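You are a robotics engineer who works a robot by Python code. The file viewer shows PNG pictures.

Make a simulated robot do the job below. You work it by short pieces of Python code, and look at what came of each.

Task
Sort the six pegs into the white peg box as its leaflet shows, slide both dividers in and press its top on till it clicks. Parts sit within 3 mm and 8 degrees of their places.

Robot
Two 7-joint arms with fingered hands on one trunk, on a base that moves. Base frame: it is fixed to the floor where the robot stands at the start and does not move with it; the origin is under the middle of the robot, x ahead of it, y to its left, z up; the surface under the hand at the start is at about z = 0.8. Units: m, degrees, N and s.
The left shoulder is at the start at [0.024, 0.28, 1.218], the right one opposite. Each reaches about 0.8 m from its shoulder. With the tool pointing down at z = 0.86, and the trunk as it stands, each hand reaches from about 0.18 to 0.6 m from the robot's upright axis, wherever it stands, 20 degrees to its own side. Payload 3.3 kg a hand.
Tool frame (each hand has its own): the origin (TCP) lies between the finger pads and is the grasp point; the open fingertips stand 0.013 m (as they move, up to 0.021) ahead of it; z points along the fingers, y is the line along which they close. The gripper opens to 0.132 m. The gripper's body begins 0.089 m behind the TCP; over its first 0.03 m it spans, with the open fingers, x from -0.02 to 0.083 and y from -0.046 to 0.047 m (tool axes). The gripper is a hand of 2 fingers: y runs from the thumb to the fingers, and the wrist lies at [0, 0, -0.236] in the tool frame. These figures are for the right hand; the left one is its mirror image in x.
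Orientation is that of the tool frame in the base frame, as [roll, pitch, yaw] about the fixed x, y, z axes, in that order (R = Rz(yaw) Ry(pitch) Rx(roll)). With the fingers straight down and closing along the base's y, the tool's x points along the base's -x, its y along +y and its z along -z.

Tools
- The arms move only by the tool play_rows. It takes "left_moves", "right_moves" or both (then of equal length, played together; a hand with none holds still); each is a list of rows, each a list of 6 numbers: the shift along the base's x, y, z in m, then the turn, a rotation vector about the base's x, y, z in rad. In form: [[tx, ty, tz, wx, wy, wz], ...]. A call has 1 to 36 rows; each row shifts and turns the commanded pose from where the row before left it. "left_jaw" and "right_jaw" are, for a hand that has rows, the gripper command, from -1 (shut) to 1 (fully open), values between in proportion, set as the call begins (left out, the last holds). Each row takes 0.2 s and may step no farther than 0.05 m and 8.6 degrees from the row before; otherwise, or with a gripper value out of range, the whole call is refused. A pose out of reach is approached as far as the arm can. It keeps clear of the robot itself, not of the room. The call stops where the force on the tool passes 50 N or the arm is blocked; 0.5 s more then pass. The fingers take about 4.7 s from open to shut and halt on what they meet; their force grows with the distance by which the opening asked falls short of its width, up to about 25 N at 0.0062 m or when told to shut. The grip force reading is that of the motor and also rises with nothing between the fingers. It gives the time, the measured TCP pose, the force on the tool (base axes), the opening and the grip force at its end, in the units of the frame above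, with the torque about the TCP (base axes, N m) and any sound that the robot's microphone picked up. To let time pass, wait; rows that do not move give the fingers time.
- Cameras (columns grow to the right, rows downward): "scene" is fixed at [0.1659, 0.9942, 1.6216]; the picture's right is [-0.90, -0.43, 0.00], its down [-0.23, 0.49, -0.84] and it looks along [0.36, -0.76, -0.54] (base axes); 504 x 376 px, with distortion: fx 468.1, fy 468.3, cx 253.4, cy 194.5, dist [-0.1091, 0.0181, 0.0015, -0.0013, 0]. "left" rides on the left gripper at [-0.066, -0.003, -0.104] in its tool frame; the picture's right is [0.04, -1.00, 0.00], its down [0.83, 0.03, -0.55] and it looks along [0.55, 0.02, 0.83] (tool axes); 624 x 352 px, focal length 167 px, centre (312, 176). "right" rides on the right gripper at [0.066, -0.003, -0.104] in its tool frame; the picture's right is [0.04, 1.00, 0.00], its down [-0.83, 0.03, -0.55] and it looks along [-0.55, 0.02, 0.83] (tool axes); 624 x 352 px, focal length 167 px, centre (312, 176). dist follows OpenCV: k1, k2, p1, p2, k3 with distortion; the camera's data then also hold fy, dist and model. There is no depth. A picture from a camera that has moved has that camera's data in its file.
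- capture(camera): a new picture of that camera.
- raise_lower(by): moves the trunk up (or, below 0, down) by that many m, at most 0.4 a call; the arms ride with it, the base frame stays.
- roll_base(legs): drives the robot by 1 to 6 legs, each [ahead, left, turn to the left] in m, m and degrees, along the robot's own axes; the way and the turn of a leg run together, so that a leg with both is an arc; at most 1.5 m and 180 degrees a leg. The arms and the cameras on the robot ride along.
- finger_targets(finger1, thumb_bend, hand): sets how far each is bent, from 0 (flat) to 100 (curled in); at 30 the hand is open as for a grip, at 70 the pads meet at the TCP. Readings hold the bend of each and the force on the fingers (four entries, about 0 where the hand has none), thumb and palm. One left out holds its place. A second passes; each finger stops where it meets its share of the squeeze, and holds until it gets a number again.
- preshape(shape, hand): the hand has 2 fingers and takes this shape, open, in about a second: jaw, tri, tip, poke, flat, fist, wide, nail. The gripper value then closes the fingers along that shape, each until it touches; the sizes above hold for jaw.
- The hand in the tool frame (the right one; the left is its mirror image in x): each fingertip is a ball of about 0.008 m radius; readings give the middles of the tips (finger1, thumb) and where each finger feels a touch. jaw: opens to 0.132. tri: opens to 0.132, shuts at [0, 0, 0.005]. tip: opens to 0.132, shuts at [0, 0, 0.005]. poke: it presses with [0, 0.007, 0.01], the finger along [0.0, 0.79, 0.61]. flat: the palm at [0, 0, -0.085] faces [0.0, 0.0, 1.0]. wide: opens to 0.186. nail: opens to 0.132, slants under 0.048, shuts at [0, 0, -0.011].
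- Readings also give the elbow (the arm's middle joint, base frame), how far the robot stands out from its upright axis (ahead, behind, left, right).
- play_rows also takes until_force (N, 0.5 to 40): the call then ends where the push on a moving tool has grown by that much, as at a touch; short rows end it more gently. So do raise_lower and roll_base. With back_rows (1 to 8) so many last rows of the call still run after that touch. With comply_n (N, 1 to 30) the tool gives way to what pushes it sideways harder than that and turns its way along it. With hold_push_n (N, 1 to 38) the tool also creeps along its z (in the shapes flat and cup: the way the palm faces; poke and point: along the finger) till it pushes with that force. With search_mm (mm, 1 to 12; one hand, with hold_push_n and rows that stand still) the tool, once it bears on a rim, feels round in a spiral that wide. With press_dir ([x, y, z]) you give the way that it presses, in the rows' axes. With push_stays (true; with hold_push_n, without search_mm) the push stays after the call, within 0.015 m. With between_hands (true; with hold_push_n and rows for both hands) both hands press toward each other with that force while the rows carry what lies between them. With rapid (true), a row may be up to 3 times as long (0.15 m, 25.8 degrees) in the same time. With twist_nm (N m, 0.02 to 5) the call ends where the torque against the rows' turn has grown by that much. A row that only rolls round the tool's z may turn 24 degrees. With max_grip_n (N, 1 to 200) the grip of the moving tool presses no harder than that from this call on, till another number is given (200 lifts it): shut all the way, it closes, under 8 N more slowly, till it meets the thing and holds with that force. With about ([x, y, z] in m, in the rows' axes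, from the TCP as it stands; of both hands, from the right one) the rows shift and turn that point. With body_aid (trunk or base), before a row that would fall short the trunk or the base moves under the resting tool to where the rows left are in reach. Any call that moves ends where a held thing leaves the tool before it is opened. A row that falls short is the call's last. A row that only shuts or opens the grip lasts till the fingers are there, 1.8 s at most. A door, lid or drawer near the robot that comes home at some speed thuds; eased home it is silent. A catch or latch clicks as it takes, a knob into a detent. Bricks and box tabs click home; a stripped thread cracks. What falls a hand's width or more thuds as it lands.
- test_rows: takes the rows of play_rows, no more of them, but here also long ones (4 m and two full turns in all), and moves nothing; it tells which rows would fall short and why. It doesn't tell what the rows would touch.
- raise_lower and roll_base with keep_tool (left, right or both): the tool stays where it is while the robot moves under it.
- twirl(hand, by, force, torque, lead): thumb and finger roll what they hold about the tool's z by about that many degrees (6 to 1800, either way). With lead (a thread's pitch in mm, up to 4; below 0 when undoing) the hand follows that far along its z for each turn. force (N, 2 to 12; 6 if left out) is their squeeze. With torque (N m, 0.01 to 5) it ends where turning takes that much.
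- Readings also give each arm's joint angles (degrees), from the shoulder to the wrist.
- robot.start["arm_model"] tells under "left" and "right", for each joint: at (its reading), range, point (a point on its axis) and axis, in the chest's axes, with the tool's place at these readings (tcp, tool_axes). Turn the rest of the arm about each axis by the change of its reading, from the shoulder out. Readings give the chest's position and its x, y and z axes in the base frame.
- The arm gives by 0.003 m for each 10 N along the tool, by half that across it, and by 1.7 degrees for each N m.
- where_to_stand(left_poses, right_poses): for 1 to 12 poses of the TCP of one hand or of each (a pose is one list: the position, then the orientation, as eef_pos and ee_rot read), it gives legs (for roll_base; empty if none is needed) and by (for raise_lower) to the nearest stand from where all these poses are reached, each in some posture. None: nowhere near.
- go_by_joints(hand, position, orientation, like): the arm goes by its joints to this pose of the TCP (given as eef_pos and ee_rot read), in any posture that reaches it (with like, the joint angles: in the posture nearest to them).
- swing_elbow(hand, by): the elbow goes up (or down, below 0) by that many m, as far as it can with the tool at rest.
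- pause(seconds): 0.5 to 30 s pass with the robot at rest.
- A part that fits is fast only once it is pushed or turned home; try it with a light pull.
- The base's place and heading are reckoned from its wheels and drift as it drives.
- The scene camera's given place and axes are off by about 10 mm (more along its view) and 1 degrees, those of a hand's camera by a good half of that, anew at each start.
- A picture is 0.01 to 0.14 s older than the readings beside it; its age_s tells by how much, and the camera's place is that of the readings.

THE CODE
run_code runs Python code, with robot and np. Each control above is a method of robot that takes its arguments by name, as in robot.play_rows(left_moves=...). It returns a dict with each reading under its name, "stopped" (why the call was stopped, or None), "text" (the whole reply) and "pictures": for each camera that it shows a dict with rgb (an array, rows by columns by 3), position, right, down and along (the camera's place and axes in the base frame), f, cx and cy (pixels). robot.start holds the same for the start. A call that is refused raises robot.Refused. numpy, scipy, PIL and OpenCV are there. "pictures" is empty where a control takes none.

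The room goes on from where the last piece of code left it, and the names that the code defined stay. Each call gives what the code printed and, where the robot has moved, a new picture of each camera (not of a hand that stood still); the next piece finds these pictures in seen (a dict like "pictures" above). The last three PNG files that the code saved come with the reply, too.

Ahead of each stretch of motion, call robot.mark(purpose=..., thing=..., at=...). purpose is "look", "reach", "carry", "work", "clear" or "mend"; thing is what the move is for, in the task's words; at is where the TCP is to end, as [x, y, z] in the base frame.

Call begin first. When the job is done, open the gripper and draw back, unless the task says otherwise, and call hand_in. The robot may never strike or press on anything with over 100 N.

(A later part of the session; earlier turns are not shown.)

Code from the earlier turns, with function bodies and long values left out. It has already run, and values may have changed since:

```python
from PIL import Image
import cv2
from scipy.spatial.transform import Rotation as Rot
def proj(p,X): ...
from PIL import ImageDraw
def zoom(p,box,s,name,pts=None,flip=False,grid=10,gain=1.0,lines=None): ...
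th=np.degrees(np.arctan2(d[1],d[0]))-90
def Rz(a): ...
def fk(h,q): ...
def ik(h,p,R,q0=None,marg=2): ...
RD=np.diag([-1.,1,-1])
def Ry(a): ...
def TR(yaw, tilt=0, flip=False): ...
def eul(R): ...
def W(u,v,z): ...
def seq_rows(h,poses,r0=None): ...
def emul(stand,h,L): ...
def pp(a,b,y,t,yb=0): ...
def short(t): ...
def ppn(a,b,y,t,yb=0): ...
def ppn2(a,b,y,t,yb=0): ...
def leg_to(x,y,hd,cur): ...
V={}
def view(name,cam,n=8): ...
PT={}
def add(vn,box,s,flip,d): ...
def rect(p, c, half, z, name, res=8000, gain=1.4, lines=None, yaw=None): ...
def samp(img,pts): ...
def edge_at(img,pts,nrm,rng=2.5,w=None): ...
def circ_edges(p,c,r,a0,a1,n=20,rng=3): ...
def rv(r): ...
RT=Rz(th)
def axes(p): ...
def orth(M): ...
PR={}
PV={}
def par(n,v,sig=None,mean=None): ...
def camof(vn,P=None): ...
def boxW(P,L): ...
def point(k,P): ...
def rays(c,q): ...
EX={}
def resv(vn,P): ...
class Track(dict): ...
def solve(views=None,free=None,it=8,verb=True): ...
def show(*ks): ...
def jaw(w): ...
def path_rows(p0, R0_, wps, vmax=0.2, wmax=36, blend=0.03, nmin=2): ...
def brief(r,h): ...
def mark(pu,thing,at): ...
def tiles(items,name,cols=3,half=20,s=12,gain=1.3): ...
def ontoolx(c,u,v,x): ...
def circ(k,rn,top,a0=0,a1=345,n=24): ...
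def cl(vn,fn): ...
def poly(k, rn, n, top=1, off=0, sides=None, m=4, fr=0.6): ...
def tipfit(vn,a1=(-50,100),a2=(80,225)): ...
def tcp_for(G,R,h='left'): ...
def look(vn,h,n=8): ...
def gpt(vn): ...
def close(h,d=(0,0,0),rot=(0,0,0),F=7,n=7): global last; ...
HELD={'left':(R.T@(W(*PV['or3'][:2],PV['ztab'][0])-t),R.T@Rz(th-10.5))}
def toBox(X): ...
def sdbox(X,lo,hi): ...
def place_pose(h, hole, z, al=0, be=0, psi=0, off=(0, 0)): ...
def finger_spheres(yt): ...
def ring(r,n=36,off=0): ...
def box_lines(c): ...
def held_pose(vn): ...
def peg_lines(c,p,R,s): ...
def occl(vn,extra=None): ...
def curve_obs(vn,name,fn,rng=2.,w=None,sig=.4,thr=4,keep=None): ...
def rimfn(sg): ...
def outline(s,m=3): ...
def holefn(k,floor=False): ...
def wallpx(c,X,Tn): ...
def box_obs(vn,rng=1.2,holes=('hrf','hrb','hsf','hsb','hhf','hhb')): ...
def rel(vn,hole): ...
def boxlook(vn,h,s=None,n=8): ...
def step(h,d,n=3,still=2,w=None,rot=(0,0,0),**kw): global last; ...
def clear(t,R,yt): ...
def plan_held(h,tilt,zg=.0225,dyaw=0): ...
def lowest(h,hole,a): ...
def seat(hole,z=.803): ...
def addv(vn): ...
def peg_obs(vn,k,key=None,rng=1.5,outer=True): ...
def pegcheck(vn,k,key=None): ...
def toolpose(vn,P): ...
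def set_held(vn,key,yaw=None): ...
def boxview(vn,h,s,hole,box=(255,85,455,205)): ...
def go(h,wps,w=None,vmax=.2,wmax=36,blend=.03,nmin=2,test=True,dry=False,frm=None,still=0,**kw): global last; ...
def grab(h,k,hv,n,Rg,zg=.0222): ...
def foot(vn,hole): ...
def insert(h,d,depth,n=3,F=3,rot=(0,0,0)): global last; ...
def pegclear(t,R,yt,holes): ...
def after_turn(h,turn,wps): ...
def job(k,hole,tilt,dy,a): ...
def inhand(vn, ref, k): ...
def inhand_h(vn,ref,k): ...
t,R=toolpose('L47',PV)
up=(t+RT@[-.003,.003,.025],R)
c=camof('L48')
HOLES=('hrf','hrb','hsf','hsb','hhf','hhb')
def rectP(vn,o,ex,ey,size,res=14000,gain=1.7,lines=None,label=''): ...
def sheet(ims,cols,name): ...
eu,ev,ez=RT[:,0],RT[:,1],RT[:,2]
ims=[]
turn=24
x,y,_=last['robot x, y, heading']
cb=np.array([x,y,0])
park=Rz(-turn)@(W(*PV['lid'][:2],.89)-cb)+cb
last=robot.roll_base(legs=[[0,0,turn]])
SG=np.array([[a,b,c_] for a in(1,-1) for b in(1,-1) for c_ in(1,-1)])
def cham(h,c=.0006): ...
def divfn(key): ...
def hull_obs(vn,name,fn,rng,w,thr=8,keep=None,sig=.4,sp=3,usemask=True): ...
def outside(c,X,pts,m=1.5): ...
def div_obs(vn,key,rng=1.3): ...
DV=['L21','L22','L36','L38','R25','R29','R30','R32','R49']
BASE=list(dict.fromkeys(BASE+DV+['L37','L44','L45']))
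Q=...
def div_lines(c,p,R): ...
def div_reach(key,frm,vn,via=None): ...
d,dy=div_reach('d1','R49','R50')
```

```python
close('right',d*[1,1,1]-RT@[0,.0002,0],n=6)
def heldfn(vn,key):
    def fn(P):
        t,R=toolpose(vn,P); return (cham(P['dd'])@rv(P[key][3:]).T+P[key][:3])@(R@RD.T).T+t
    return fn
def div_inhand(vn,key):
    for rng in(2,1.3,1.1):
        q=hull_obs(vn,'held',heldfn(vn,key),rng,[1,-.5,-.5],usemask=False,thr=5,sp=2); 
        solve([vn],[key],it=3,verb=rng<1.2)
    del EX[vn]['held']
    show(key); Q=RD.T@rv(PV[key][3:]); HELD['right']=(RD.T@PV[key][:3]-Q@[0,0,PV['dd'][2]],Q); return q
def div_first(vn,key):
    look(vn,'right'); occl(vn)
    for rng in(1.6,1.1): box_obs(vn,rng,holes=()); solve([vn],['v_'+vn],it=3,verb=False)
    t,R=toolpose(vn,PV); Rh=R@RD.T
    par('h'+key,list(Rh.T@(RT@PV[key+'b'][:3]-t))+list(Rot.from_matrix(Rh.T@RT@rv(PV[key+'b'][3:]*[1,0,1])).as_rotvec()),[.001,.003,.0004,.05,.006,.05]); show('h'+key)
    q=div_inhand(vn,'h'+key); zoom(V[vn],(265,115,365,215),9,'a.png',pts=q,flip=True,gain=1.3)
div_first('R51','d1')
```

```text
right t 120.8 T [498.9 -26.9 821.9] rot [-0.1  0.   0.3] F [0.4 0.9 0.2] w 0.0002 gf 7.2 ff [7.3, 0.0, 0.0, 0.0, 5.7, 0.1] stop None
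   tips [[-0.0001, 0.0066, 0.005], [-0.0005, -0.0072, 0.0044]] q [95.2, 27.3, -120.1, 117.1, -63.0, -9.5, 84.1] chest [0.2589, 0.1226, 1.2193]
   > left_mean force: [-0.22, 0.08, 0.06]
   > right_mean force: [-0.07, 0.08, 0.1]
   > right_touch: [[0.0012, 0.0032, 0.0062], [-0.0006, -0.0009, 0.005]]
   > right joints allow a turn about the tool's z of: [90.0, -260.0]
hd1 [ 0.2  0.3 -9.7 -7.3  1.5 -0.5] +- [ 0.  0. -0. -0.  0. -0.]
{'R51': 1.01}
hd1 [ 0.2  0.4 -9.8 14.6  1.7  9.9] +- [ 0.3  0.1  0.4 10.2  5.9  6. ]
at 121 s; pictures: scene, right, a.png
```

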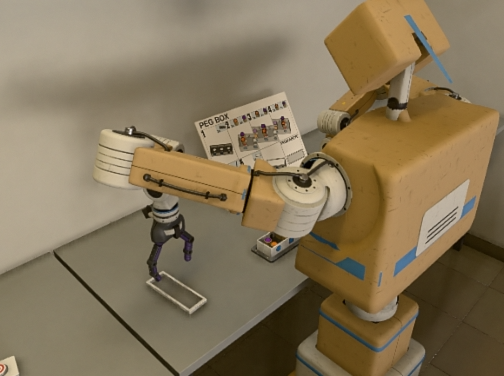

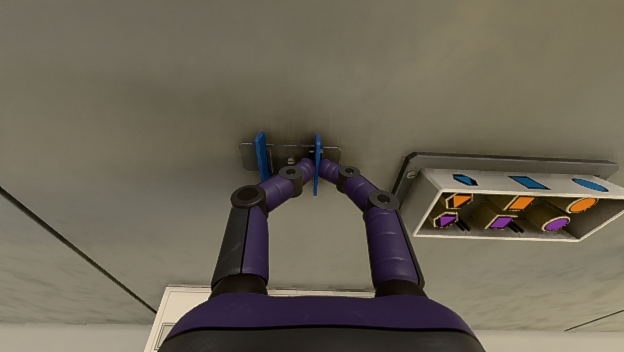

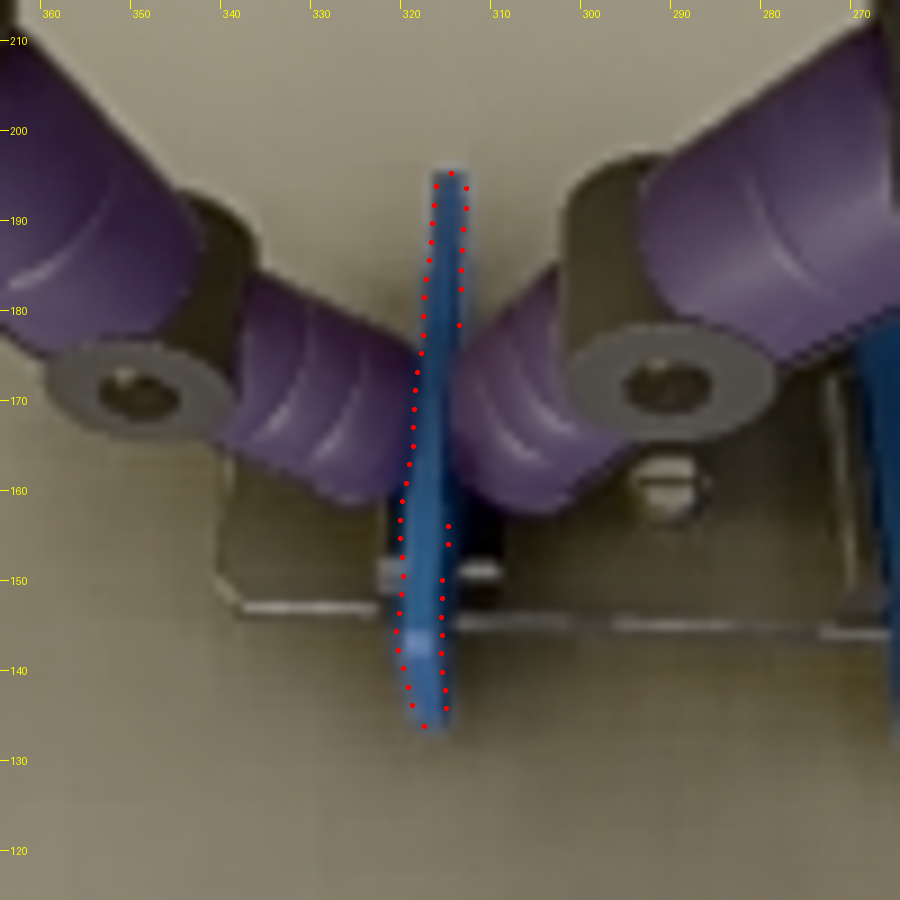

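```python
_point=point
def point(k,P):
    if k in('qL','qR'): return boxW(P,[0,.027*(1 if k=='qL' else -1),P['plate'][2]])[0]
    return _point(k,P)
t0,R0_=toolpose('R51',PV)
mark('carry','first divider',place_pose('right','qL',.819)[0])
go('right',[(t0+[0,0,.055],R0_),place_pose('right','qL',.862,off=(0,-.004)),place_pose('right','qL',.8395)],frm='R51',vmax=.13,blend=.018,still=2)
def divview(vn,key,slot):
    look(vn,'right',10); c=camof(vn); occl(vn,[proj(c,heldfn(vn,key)(PV))])
    for rng in(1.6,1.2,1.): qb=box_obs(vn,rng,holes=()); solve([vn],['v_'+vn],it=3,verb=rng==1.)
    q=div_inhand(vn,key); p,R=held_pose(vn); c=camof(vn)
    Rb=rv([0,0,-PV['box'][2]])@RT.T@R
    print('foot',foot(vn,slot).round(2),'rot',np.degrees(Rot.from_matrix(Rb).as_rotvec()).round(2),'ends',[((toBox(p+R@[s*.0251,0,0])-toBox(point(slot,PV)))[0]*1000).round(2) for s in(-1,1)])
    L=[]
    for su in(1,-1):
        for dv in(-.003,.003): L.append(proj(c,[point(slot,PV)+RT@[su*.0243,dv,z] for z in(0,.018)]))
    zoom(V[vn],(255,100,375,215),9,'a.png',pts=np.vstack([q,qb]),lines=L,flip=True,gain=1.6)
divview('R52','hd1','qL')
```

```text
right t 124.2 T [530.4 176.6 858.3] rot [-0.7 -0.2 -0.8] F [-0.1  0.1 -0.1] w 0.0002 gf 7.2 ff [5.9, 0.1, 0.0, 0.0, 6.0, 0.0] stop None
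   tips [[-0.0001, 0.0066, 0.005], [-0.0004, -0.0078, 0.0044]] q [97.9, -11.5, -112.4, 85.7, -67.4, 8.0, 96.0] chest [0.2597, 0.1251, 1.2171]
   > left_mean force: [-0.24, 0.14, -0.17]
   > right_mean force: [0.07, 0.01, -0.09]
   > right_touch: [[0.0001, 0.0017, 0.0053], [-0.0001, -0.0008, 0.0051]]
   > right joints allow a turn about the tool's z of: [80.0, -90.0]
{'R52': 0.87}
{'R52': 1.19}
hd1 [-0.1  1.  -9.7 41.2  1.  18.8] +- [ 0.3  0.1  0.4 12.2  6.   4.3]
foot [ 0.07  0.56 28.81] rot [ 1.76 -0.24  0.43] ends [array([-25.03,   0.38,  28.7 ]), array([25.17,  0.75, 28.91])]
at 124 s; pictures: scene, right, a.png
```

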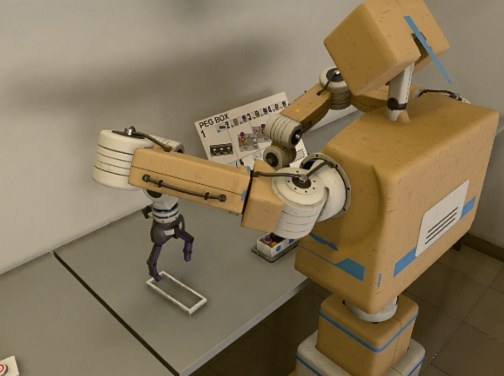

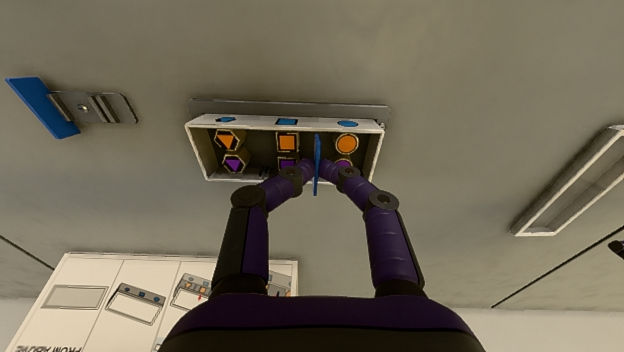

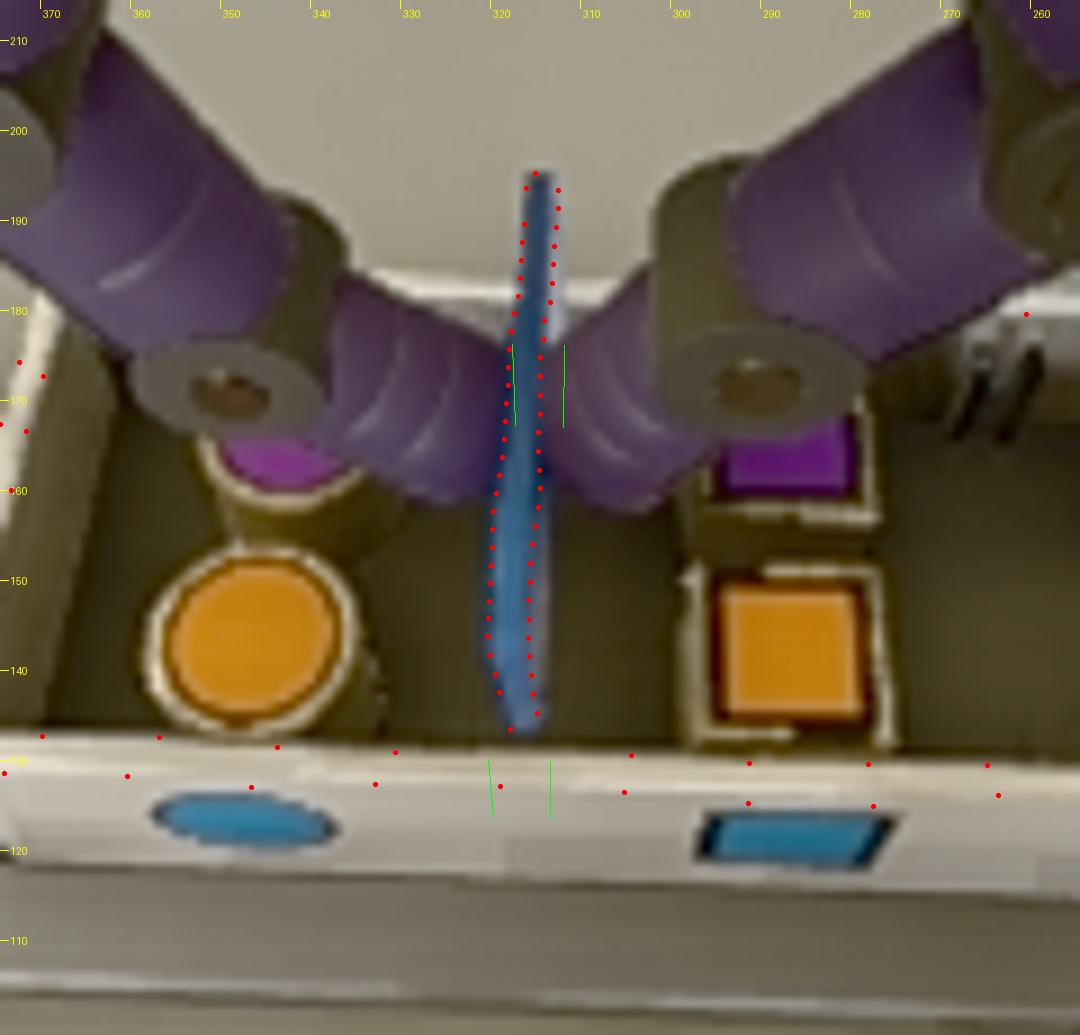

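```python
def div_inhand(vn,key,lo=157,hi=185):
    for rng in(2.5,1.3,1.1):
        q1=hull_obs(vn,'held',heldfn(vn,key),rng,[-.2,-.5,-.6],usemask=False,thr=5,sp=1.5,keep=lambda c,p,n:p[:,1]<lo)
        q2=hull_obs(vn,'held2',heldfn(vn,key),rng,[.4,.6,0],usemask=False,thr=5,sp=1.5,keep=lambda c,p,n:p[:,1]>hi)
        solve([vn],[key],it=3,verb=rng<1.2)
    del EX[vn]['held'],EX[vn]['held2']
    show(key); Q=RD.T@rv(PV[key][3:]); HELD['right']=(RD.T@PV[key][:3]-Q@[0,0,PV['dd'][2]],Q); return np.vstack([q1,q2])
def divrel(vn,slot):
    p,R=held_pose(vn); Rb=rv([0,0,-PV['box'][2]])@RT.T@R
    print('foot',foot(vn,slot).round(2),'rot',np.degrees(Rot.from_matrix(Rb).as_rotvec()).round(2),'ends',[((toBox(p+R@[s*.0251,0,0])-toBox(point(slot,PV)))[0]*1000).round(2) for s in(-1,1)])
q=div_inhand('R52','hd1'); divrel('R52','qL')
p,R=held_pose('R52'); c=camof('R52')
zoom(V['R52'],(295,125,340,202),16,'/tmp/a.bmp',pts=q,lines=div_lines(c,p+R@[0,0,.0091],R),flip=True,gain=1.6)
zoom(V['R52'],(295,125,340,202),16,'/tmp/b.bmp',flip=True,gain=1.6)
zoom(V['R50'],(295,125,340,202),16,'/tmp/c.bmp',flip=True,gain=1.6)
sheet([Image.open('/tmp/%s.bmp'%a) for a in'abc'],3,'a.png')
look('L52','left',10); occl('L52')
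for rng in(1.6,1.1): qb=box_obs('L52',rng,holes=()); solve(['L52'],['v_L52'],it=3)
zoom(V['L52'],(490,135,624,235),10,'b.png',pts=qb,lines=div_lines(camof('L52'),p+R@[0,0,.0091],R),gain=1.5)
```

```text
{'R52': 1.18}
hd1 [ 0.   1.4 -9.6 60.8  0.9 73.9] +- [ 0.3  0.1  0.4 14.7  6.   2.7]
foot [ 0.15  1.12 28.85] rot [ 2.87 -0.24  3.59] ends [array([-24.9 ,  -0.45,  28.71]), array([25.2 ,  2.68, 28.99])]
{'L52': 1.21}
{'L52': 0.82}
at 124 s; pictures: b.png
```

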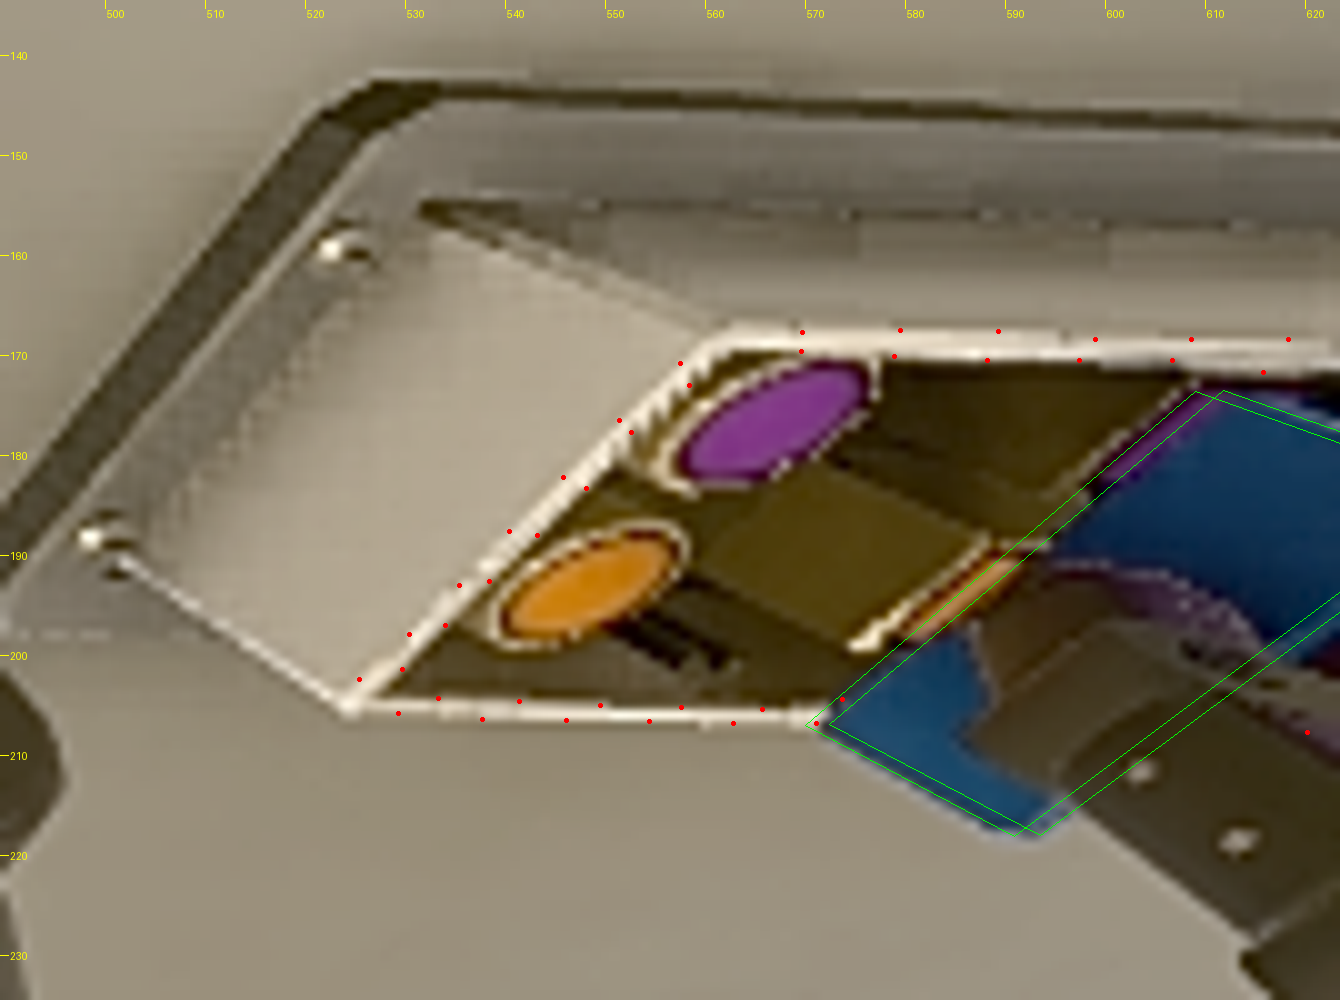

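```python
ims=[]
for vn in('R50','R51','R52'):
    zoom(V[vn],(302,127,332,200),14,'/tmp/b.bmp',flip=True,gain=1.6,grid=5); ims.append(Image.open('/tmp/b.bmp').copy())
sheet(ims,3,'a.png')
I=V['R52']['rgb'].astype(int)
for v in(194,190,186,156,152,148,144,141,138,135):
    print(v,'R',I[v,310:324,0],'\n    B',I[v,310:324,2])
```

```text
194 R [124 125 126  87  23  22  71 128 124 122 122 122 122 123] 
    B [ 95  99 114  95  42  34  66 107  96  94  94  94  94  95]
190 R [120 119 114  65  20  18  40 124 118 117 118 118 118 119] 
    B [ 93  97 107  82  55  50  51 111  93  89  90  90  90  91]
186 R [113 109 107  95  26  16  37 104 111 110 111 113 114 114] 
    B [ 87  91 103 108  55  51  56  99  90  84  84  85  85  86]
156 R [18 17 15 14 29 21 20 22 22 27 11 15 22 23] 
    B [ 3  3  6 14 44 56 75 89 90 78 32 10  6  4]
152 R [21 21 18 20 41 32 22 25 24 40 14 17 25 25] 
    B [  4   4   5  13  46  58  75  97 100 101  43  15   8   5]
148 R [24 25 23 25 59 48 23 26 23 28 11 20 27 29] 
    B [ 5  5  6 14 58 64 67 93 97 90 44 21 11  7]
144 R [27 27 26 27 55 57 36 30 30 36 24 21 28 29] 
    B [  6   6   6  11  49  70  80 100 109 105  65  28  14   8]
141 R [28 29 29 28 44 54 35 30 29 43 23 23 28 29] 
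    B [ 6  7  7  9 34 65 78 96 99 98 48 19 11  8]
138 R [28 29 29 27 32 44 35 33 39 12 23 30 30 29] 
    B [ 6  7  7  9 27 63 81 94 91 38 20 12  9  8]
135 R [27 28 29 29 37 49 45 43 24 26 28 31 29 31] 
    B [ 6  7  8 13 37 74 92 91 52 28 13 10  7  9]
at 124 s; pictures: a.png
```

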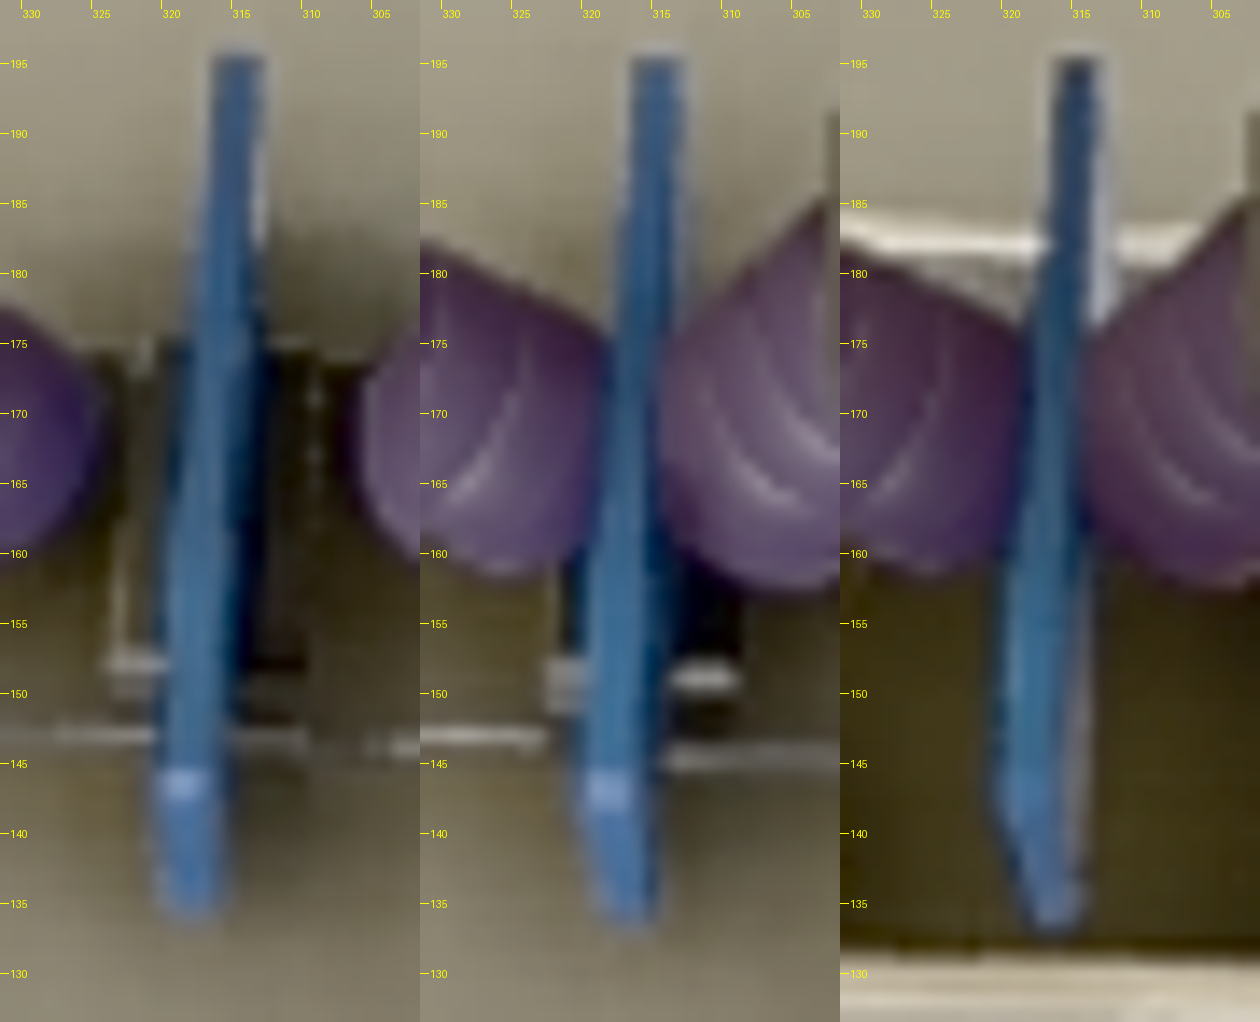

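```python
def div_inhand(vn,key):
    I=V[vn]['rgb'].astype(float); c=camof(vn); h=PV['dd']
    def corners(P):
        t,R=toolpose(vn,P); return proj(c,(np.array([[h[0],0,h[2]],[-h[0],0,h[2]],[-h[0],0,-h[2]]])@rv(P[key][3:]).T+P[key][:3])@(R@RD.T).T+t)[::-1]
    for it in range(3):
        a=corners(PV); rows=list(range(int(a[0,1]+2.3),157))+list(range(185,int(a[2,1]-.5))); q=[]
        for v in rows:
            u0=int(round(np.interp(v,a[:,1],a[:,0]))); us=np.arange(u0-4,u0+5)
            b=I[v,us,2]-I[v,us,0] if v<170 else -I[v,us,0]
            w=np.maximum(b-(.4*b.max()+.6*b.min()),0); q.append(((w*us).sum()/w.sum(),v))
        q=np.array(q)
        EX[vn]['held']=lambda c_,P:(np.interp(q[:,1],corners(P)[:,1],corners(P)[:,0])-q[:,0])/.3
        qe=hull_obs(vn,'held2',heldfn(vn,key),1.3,[1,0,-1],usemask=False,keep=lambda c,p,n:np.abs(n[:,1])>.9,sig=.3)
        solve([vn],[key],it=3,verb=it==2)
    del EX[vn]['held'],EX[vn]['held2']
    show(key); Q=RD.T@rv(PV[key][3:]); HELD['right']=(RD.T@PV[key][:3]-Q@[0,0,PV['dd'][2]],Q); return np.vstack([q,qe])
PV['hd1'][:]=PR['hd1'][0]
q=div_inhand('R52','hd1'); divrel('R52','qL')
p,R=held_pose('R52'); c=camof('R52')
zoom(V['R52'],(302,127,332,200),14,'a.png',pts=q,lines=div_lines(c,p+R@[0,0,.0091],R),flip=True,gain=1.6)
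zoom(V['L52'],(540,155,624,225),12,'b.png',lines=div_lines(camof('L52'),p+R@[0,0,.0091],R),gain=1.5)
for z in(.823,.821,.819,.817): print(z,[pegclear(*place_pose('right','qL',z),yt,['hrf','hrb','hsf','hsb']) for yt in(.007,.0115)],[pegclear(*place_pose('right','qR',z),yt,['hhf','hsf']) for yt in(.007,.0115)])
go('right',[place_pose('right','qL',.837),place_pose('right','qL',.819)],frm='R52',dry=True)
```

```text
{'R52': 0.79}
hd1 [  0.2   0.2  -9.7 -53.2   2.2  -3.1] +- [ 0.3  0.1  0.4 12.3  5.8  2.6]
foot [ 0.27 -1.13 28.83] rot [-3.65 -0.14 -0.84] ends [array([-24.83,  -0.76,  28.76]), array([25.37, -1.49, 28.91])]
0.823 [array([7.6, 7.8, 4.7, 4.7]), array([4.7, 4.9, 1.4, 1.5])] [array([6.5, 5.9]), array([3.2, 2.9])]
0.821 [array([6.4, 6.6, 3.6, 3.7]), array([ 3.5,  3.8, -0. ,  0.1])] [array([5.5, 4.6]), array([2. , 1.4])]
0.819 [array([5.2, 5.4, 2.5, 2.6]), array([ 2.5,  2.7, -1.1, -0.9])] [array([4.5, 3.3]), array([1.1, 0.2])]
0.817 [array([4.1, 4.3, 1.5, 1.6]), array([ 1.5,  1.7, -2. , -1.9])] [array([3.6, 2.1]), array([ 0.2, -1. ])]
3 every row is in reach
at 124 s; pictures: scene, a.png, b.png
```

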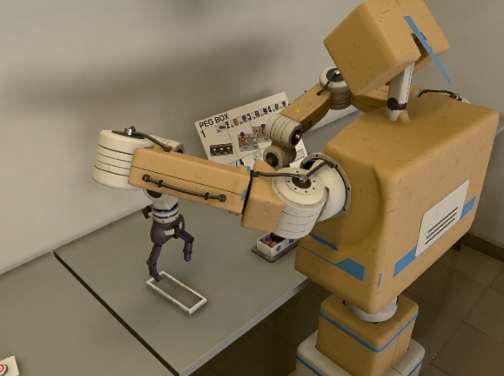

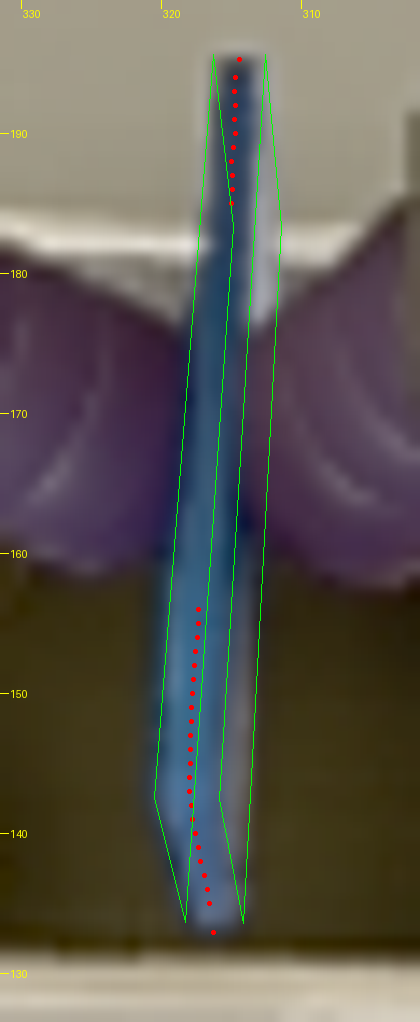

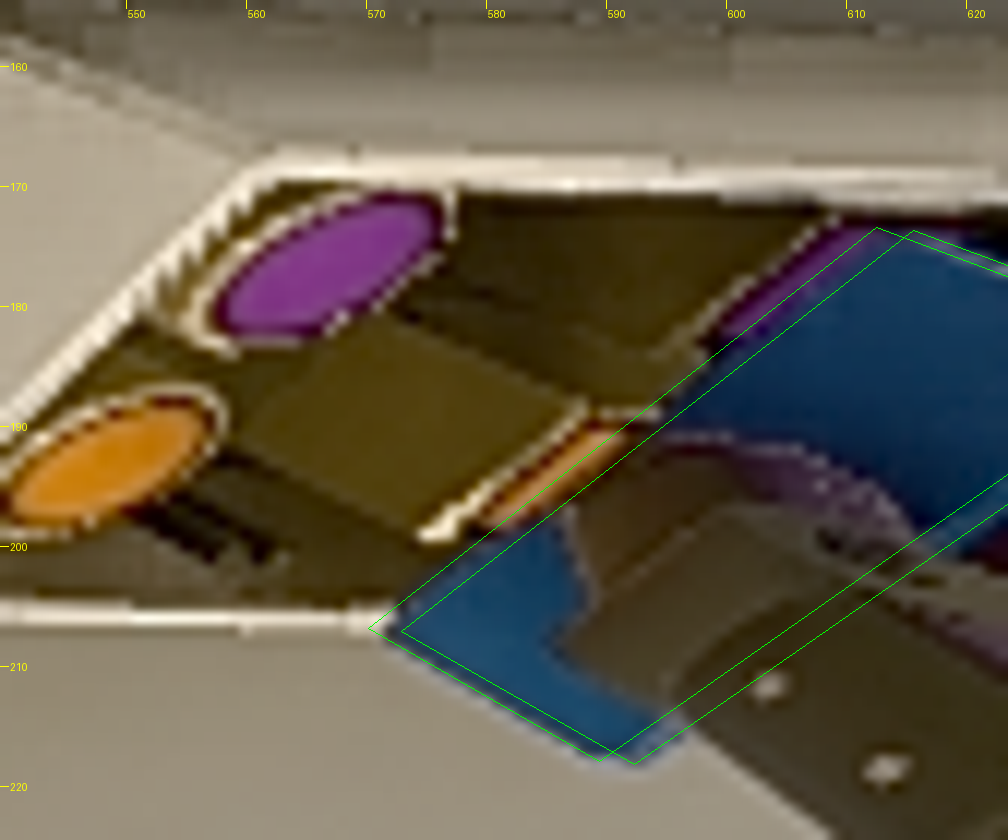

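```python
go('right',[place_pose('right','qL',.8372)],frm='R52',vmax=.03,wmax=10,still=2)
divview('R53','hd1','qL')
def sideview(vn,rvn):
    look(vn,'left',8); p,R=held_pose(rvn); t,Rr=toolpose(rvn,PV); c=camof(vn)
    C,_=finger_spheres(.008); occl(vn,[proj(c,np.vstack([C@Rr.T+t+o for o in(.012*eu,-.012*eu,.012*ev)])),np.vstack(div_lines(c,p+R@[0,0,.0091],R))])
    for rng in(1.6,1.1): qb=box_obs(vn,rng,holes=()); solve([vn],['v_'+vn],it=3,verb=False)
    zoom(V[vn],(515,155,624,225),12,'b.png',pts=qb,lines=div_lines(camof(vn),p+R@[0,0,.0091],R),gain=1.5)
sideview('L53','R53')
```

```text
right t 125.5 T [529.9 176.2 855.6] rot [ 2.7  0.4 -0.3] F [ 0.3  1.3 -0.6] w 0.0002 gf 6.9 ff [5.9, 0.0, 0.1, 0.0, 6.0, 0.1] stop None
   tips [[-0.0001, 0.0066, 0.005], [-0.0004, -0.0078, 0.0044]] q [96.8, -7.9, -111.8, 88.4, -64.8, 6.1, 94.8] chest [0.2597, 0.125, 1.2171]
   > left_mean force: [-0.21, -0.35, 0.26]
   > right_mean force: [0.34, 0.04, -0.36]
   > right_touch: [[-0.0003, 0.0022, 0.0045], [0.0001, -0.0007, 0.0044]]
   > right joints allow a turn about the tool's z of: [80.0, -130.0]
{'R53': 0.69}
{'R53': 0.66}
hd1 [  0.1   0.2  -9.7 -49.7   2.6   1.1] +- [ 0.3  0.1  0.4 12.4  5.8  2.7]
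foot [ 0.09 -0.02 25.19] rot [-0.18  0.4  -0.13] ends [array([-25.01,   0.04,  25.37]), array([25.19, -0.08, 25.02])]
at 126 s; pictures: scene, right, a.png, b.png
```

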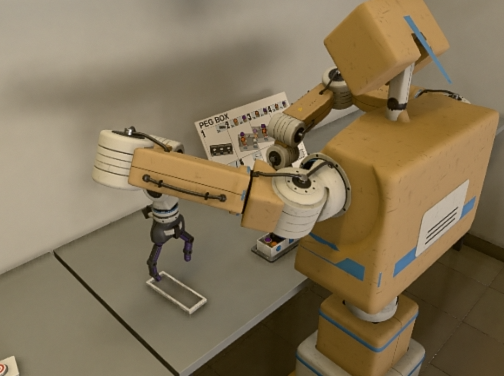

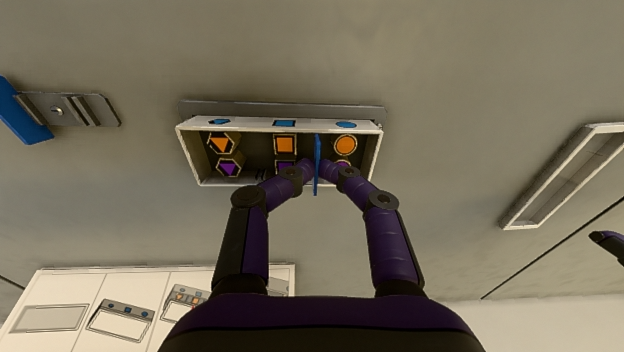

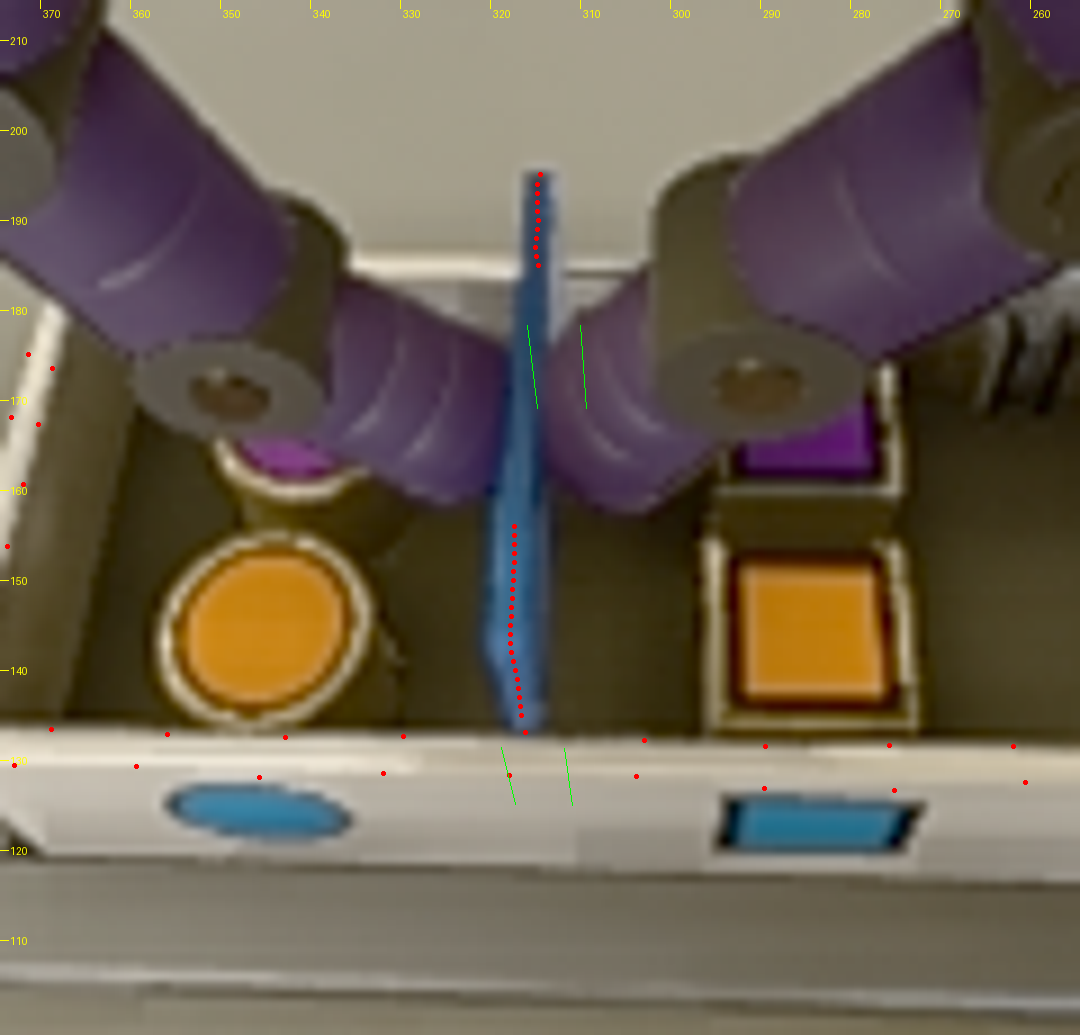

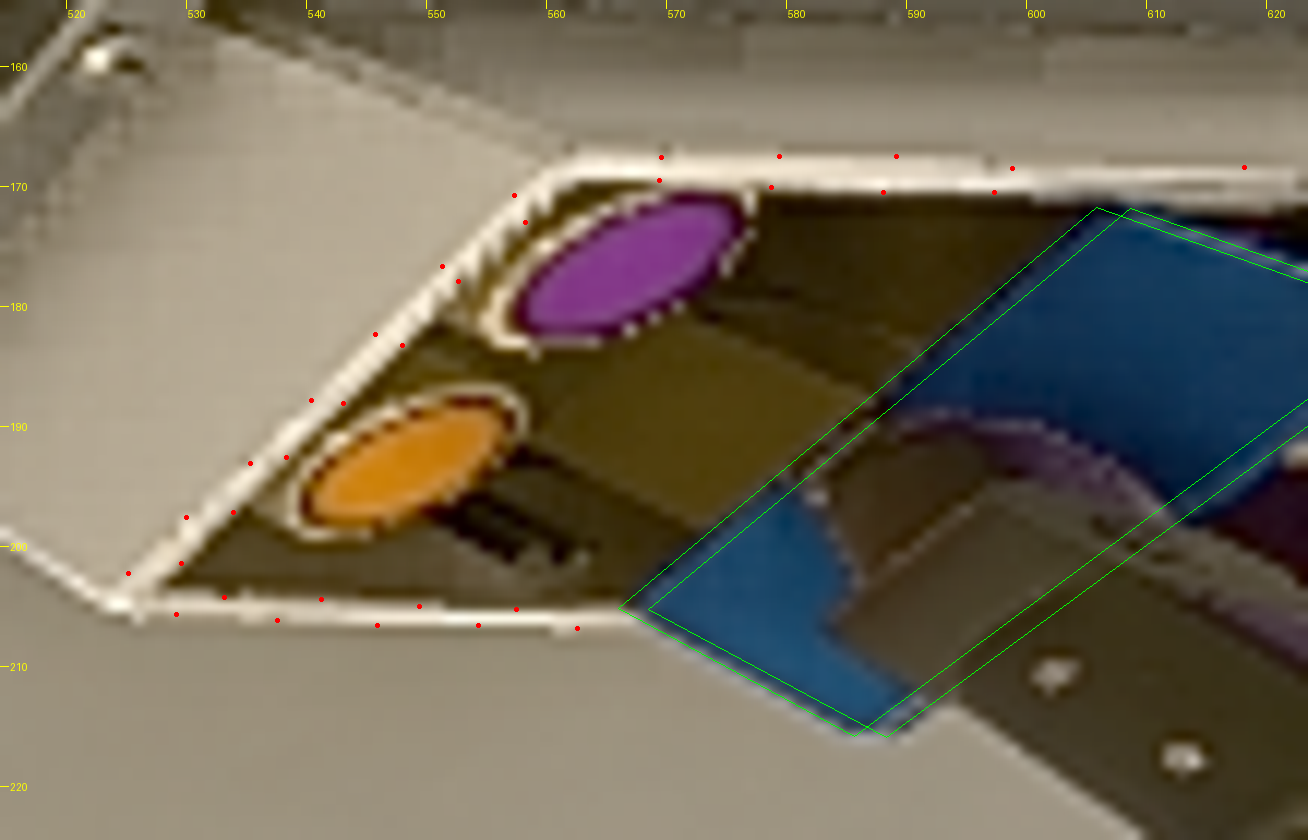

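```python
mark('work','first divider',place_pose('right','qL',.82)[0])
step('right',(-.1,0,-8.8),n=4,still=0,until_force=2.5)
divview('R54','hd1','qL'); sideview('L54','R54')
```

```text
right t 126.6 T [530.9 175.3 847.7] rot [ 2.7  0.3 -0.3] F [0.1 0.4 0.3] w 0.0002 gf 6.7 ff [6.2, 0.0, 0.0, 0.0, 5.9, 0.1] stop None
   tips [[-0.0001, 0.0066, 0.005], [0.0, -0.007, 0.004]] q [95.8, -8.0, -112.6, 87.8, -64.2, 5.2, 94.3] chest [0.2597, 0.1251, 1.2171]
   > right_touch: [[-0.0001, 0.0018, 0.0049], [0.0003, -0.0008, 0.0052]]
   > right joints allow a turn about the tool's z of: [80.0, -120.0]
{'R54': 0.66}
{'R54': 1.24}
hd1 [  0.6   0.3  -9.7 -37.9   1.7  -0.4] +- [ 0.4  0.1  0.4 13.7  5.8  3. ]
foot [ 0.65 -0.54 17.23] rot [ 0.53  0.21 -0.16] ends [array([-24.45,  -0.47,  17.32]), array([25.75, -0.61, 17.14])]
at 127 s; pictures: scene, right, a.png, b.png
```

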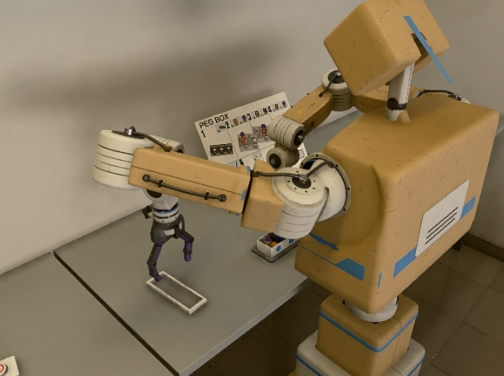

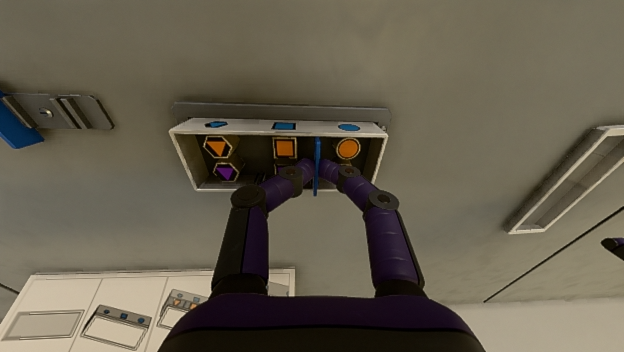

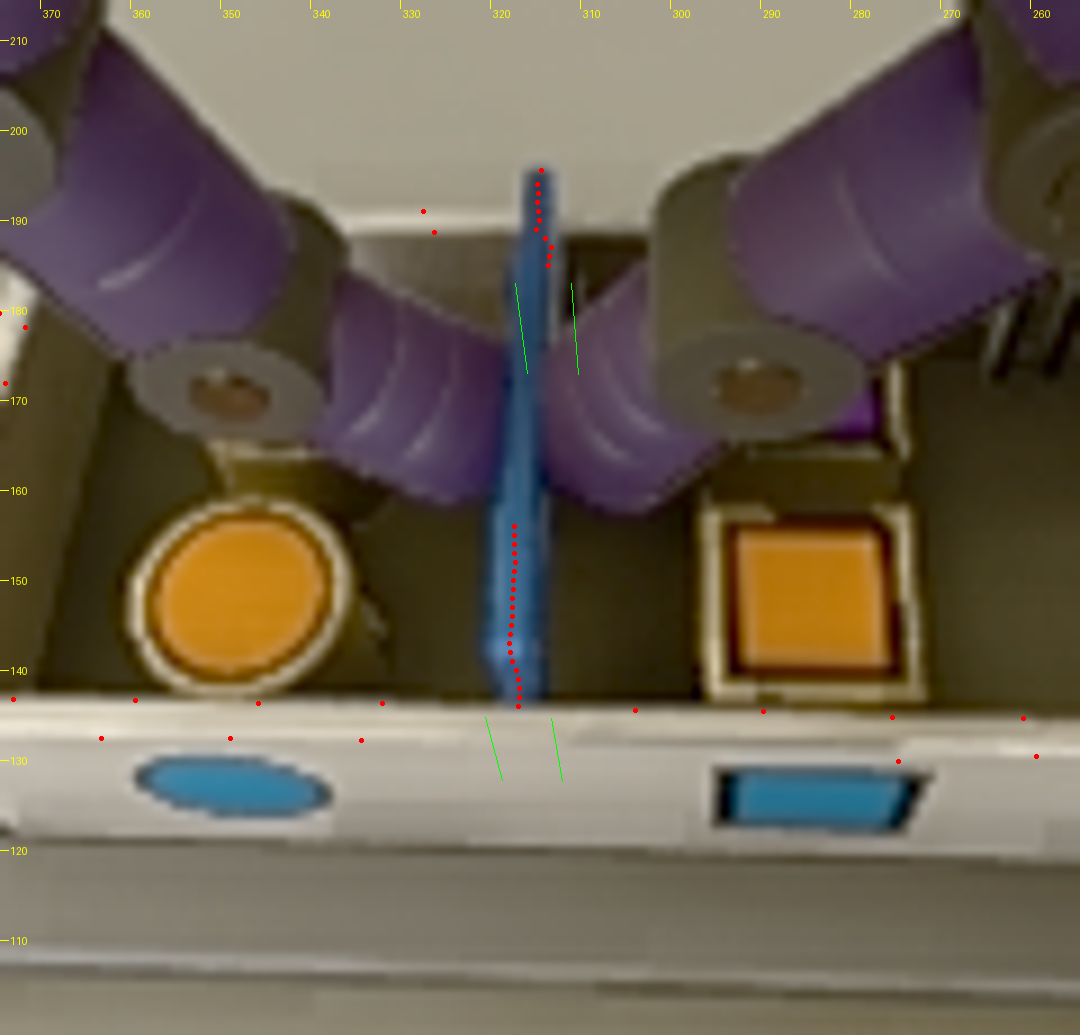

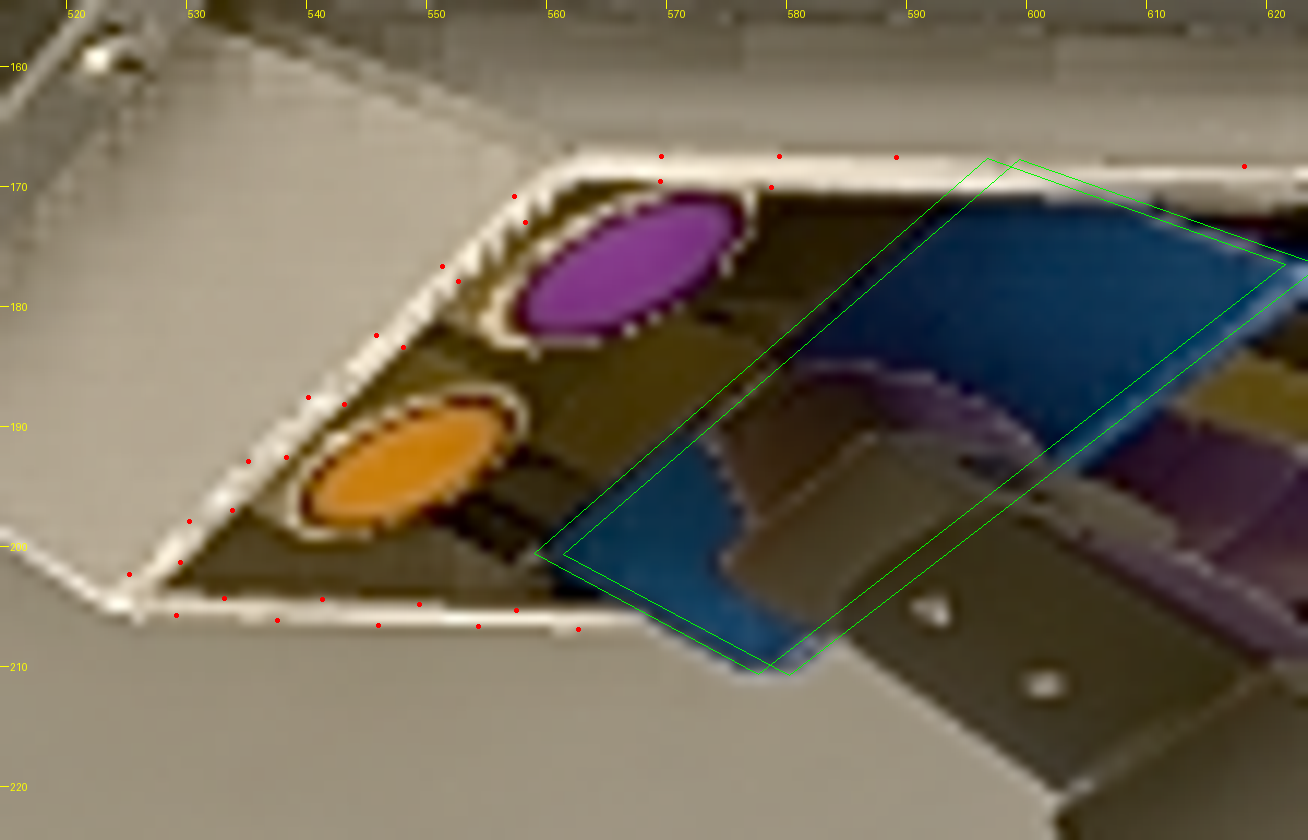

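```python
PV['hd1'][:]=PR['hd1'][0]; div_inhand('R53','hd1'); divrel('R54','qL')
d=foot('R54','qL')
insert('right',d*[1,.85,1],-9.3,F=2.5)
def divview2(vn,key,slot):
    look(vn,'right',8); c=camof(vn); occl(vn,[proj(c,heldfn(vn,key)(PV))])
    for rng in(1.6,1.2,1.): qb=box_obs(vn,rng,holes=()); solve([vn],['v_'+vn],it=3,verb=rng==1.)
    divrel(vn,slot); p,R=held_pose(vn); c=camof(vn)
    zoom(V[vn],(255,100,375,215),9,'a.png',lines=div_lines(c,p+R@[0,0,.0091],R),flip=True,gain=1.6)
divview2('R55','hd1','qL'); sideview('L55','R55')
```

```text
{'R53': 0.66}
hd1 [  0.1   0.2  -9.7 -49.6   2.6   1.1] +- [ 0.3  0.1  0.4 12.4  5.8  2.7]
foot [ 0.09 -0.72 17.25] rot [-0.14  0.26 -0.08] ends [array([-25.01,  -0.68,  17.37]), array([25.19, -0.75, 17.13])]
right t 127.8 T [529.5 176.3 838.1] rot [ 2.7  0.4 -0.3] F [ 0.1  0.1 -0.2] w 0.0002 gf 7.0 ff [6.1, 0.0, 0.1, 0.1, 5.9, 0.0] stop None
   tips [[-0.0001, 0.0066, 0.005], [0.0, -0.0082, 0.0032]] q [94.6, -8.5, -113.3, 86.6, -63.7, 4.6, 93.7] chest [0.2597, 0.1251, 1.2171]
   > right_touch: [[-0.0001, 0.0021, 0.0048], [-0.0011, -0.0008, 0.0051]]
   > right joints allow a turn about the tool's z of: [90.0, -120.0]
{'R55': 0.61}
foot [0.01 0.2  8.34] rot [-0.17  0.37 -0.11] ends [array([-25.09,   0.25,   8.5 ]), array([25.11,  0.15,  8.18])]
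at 128 s; pictures: scene, right, a.png, b.png
```

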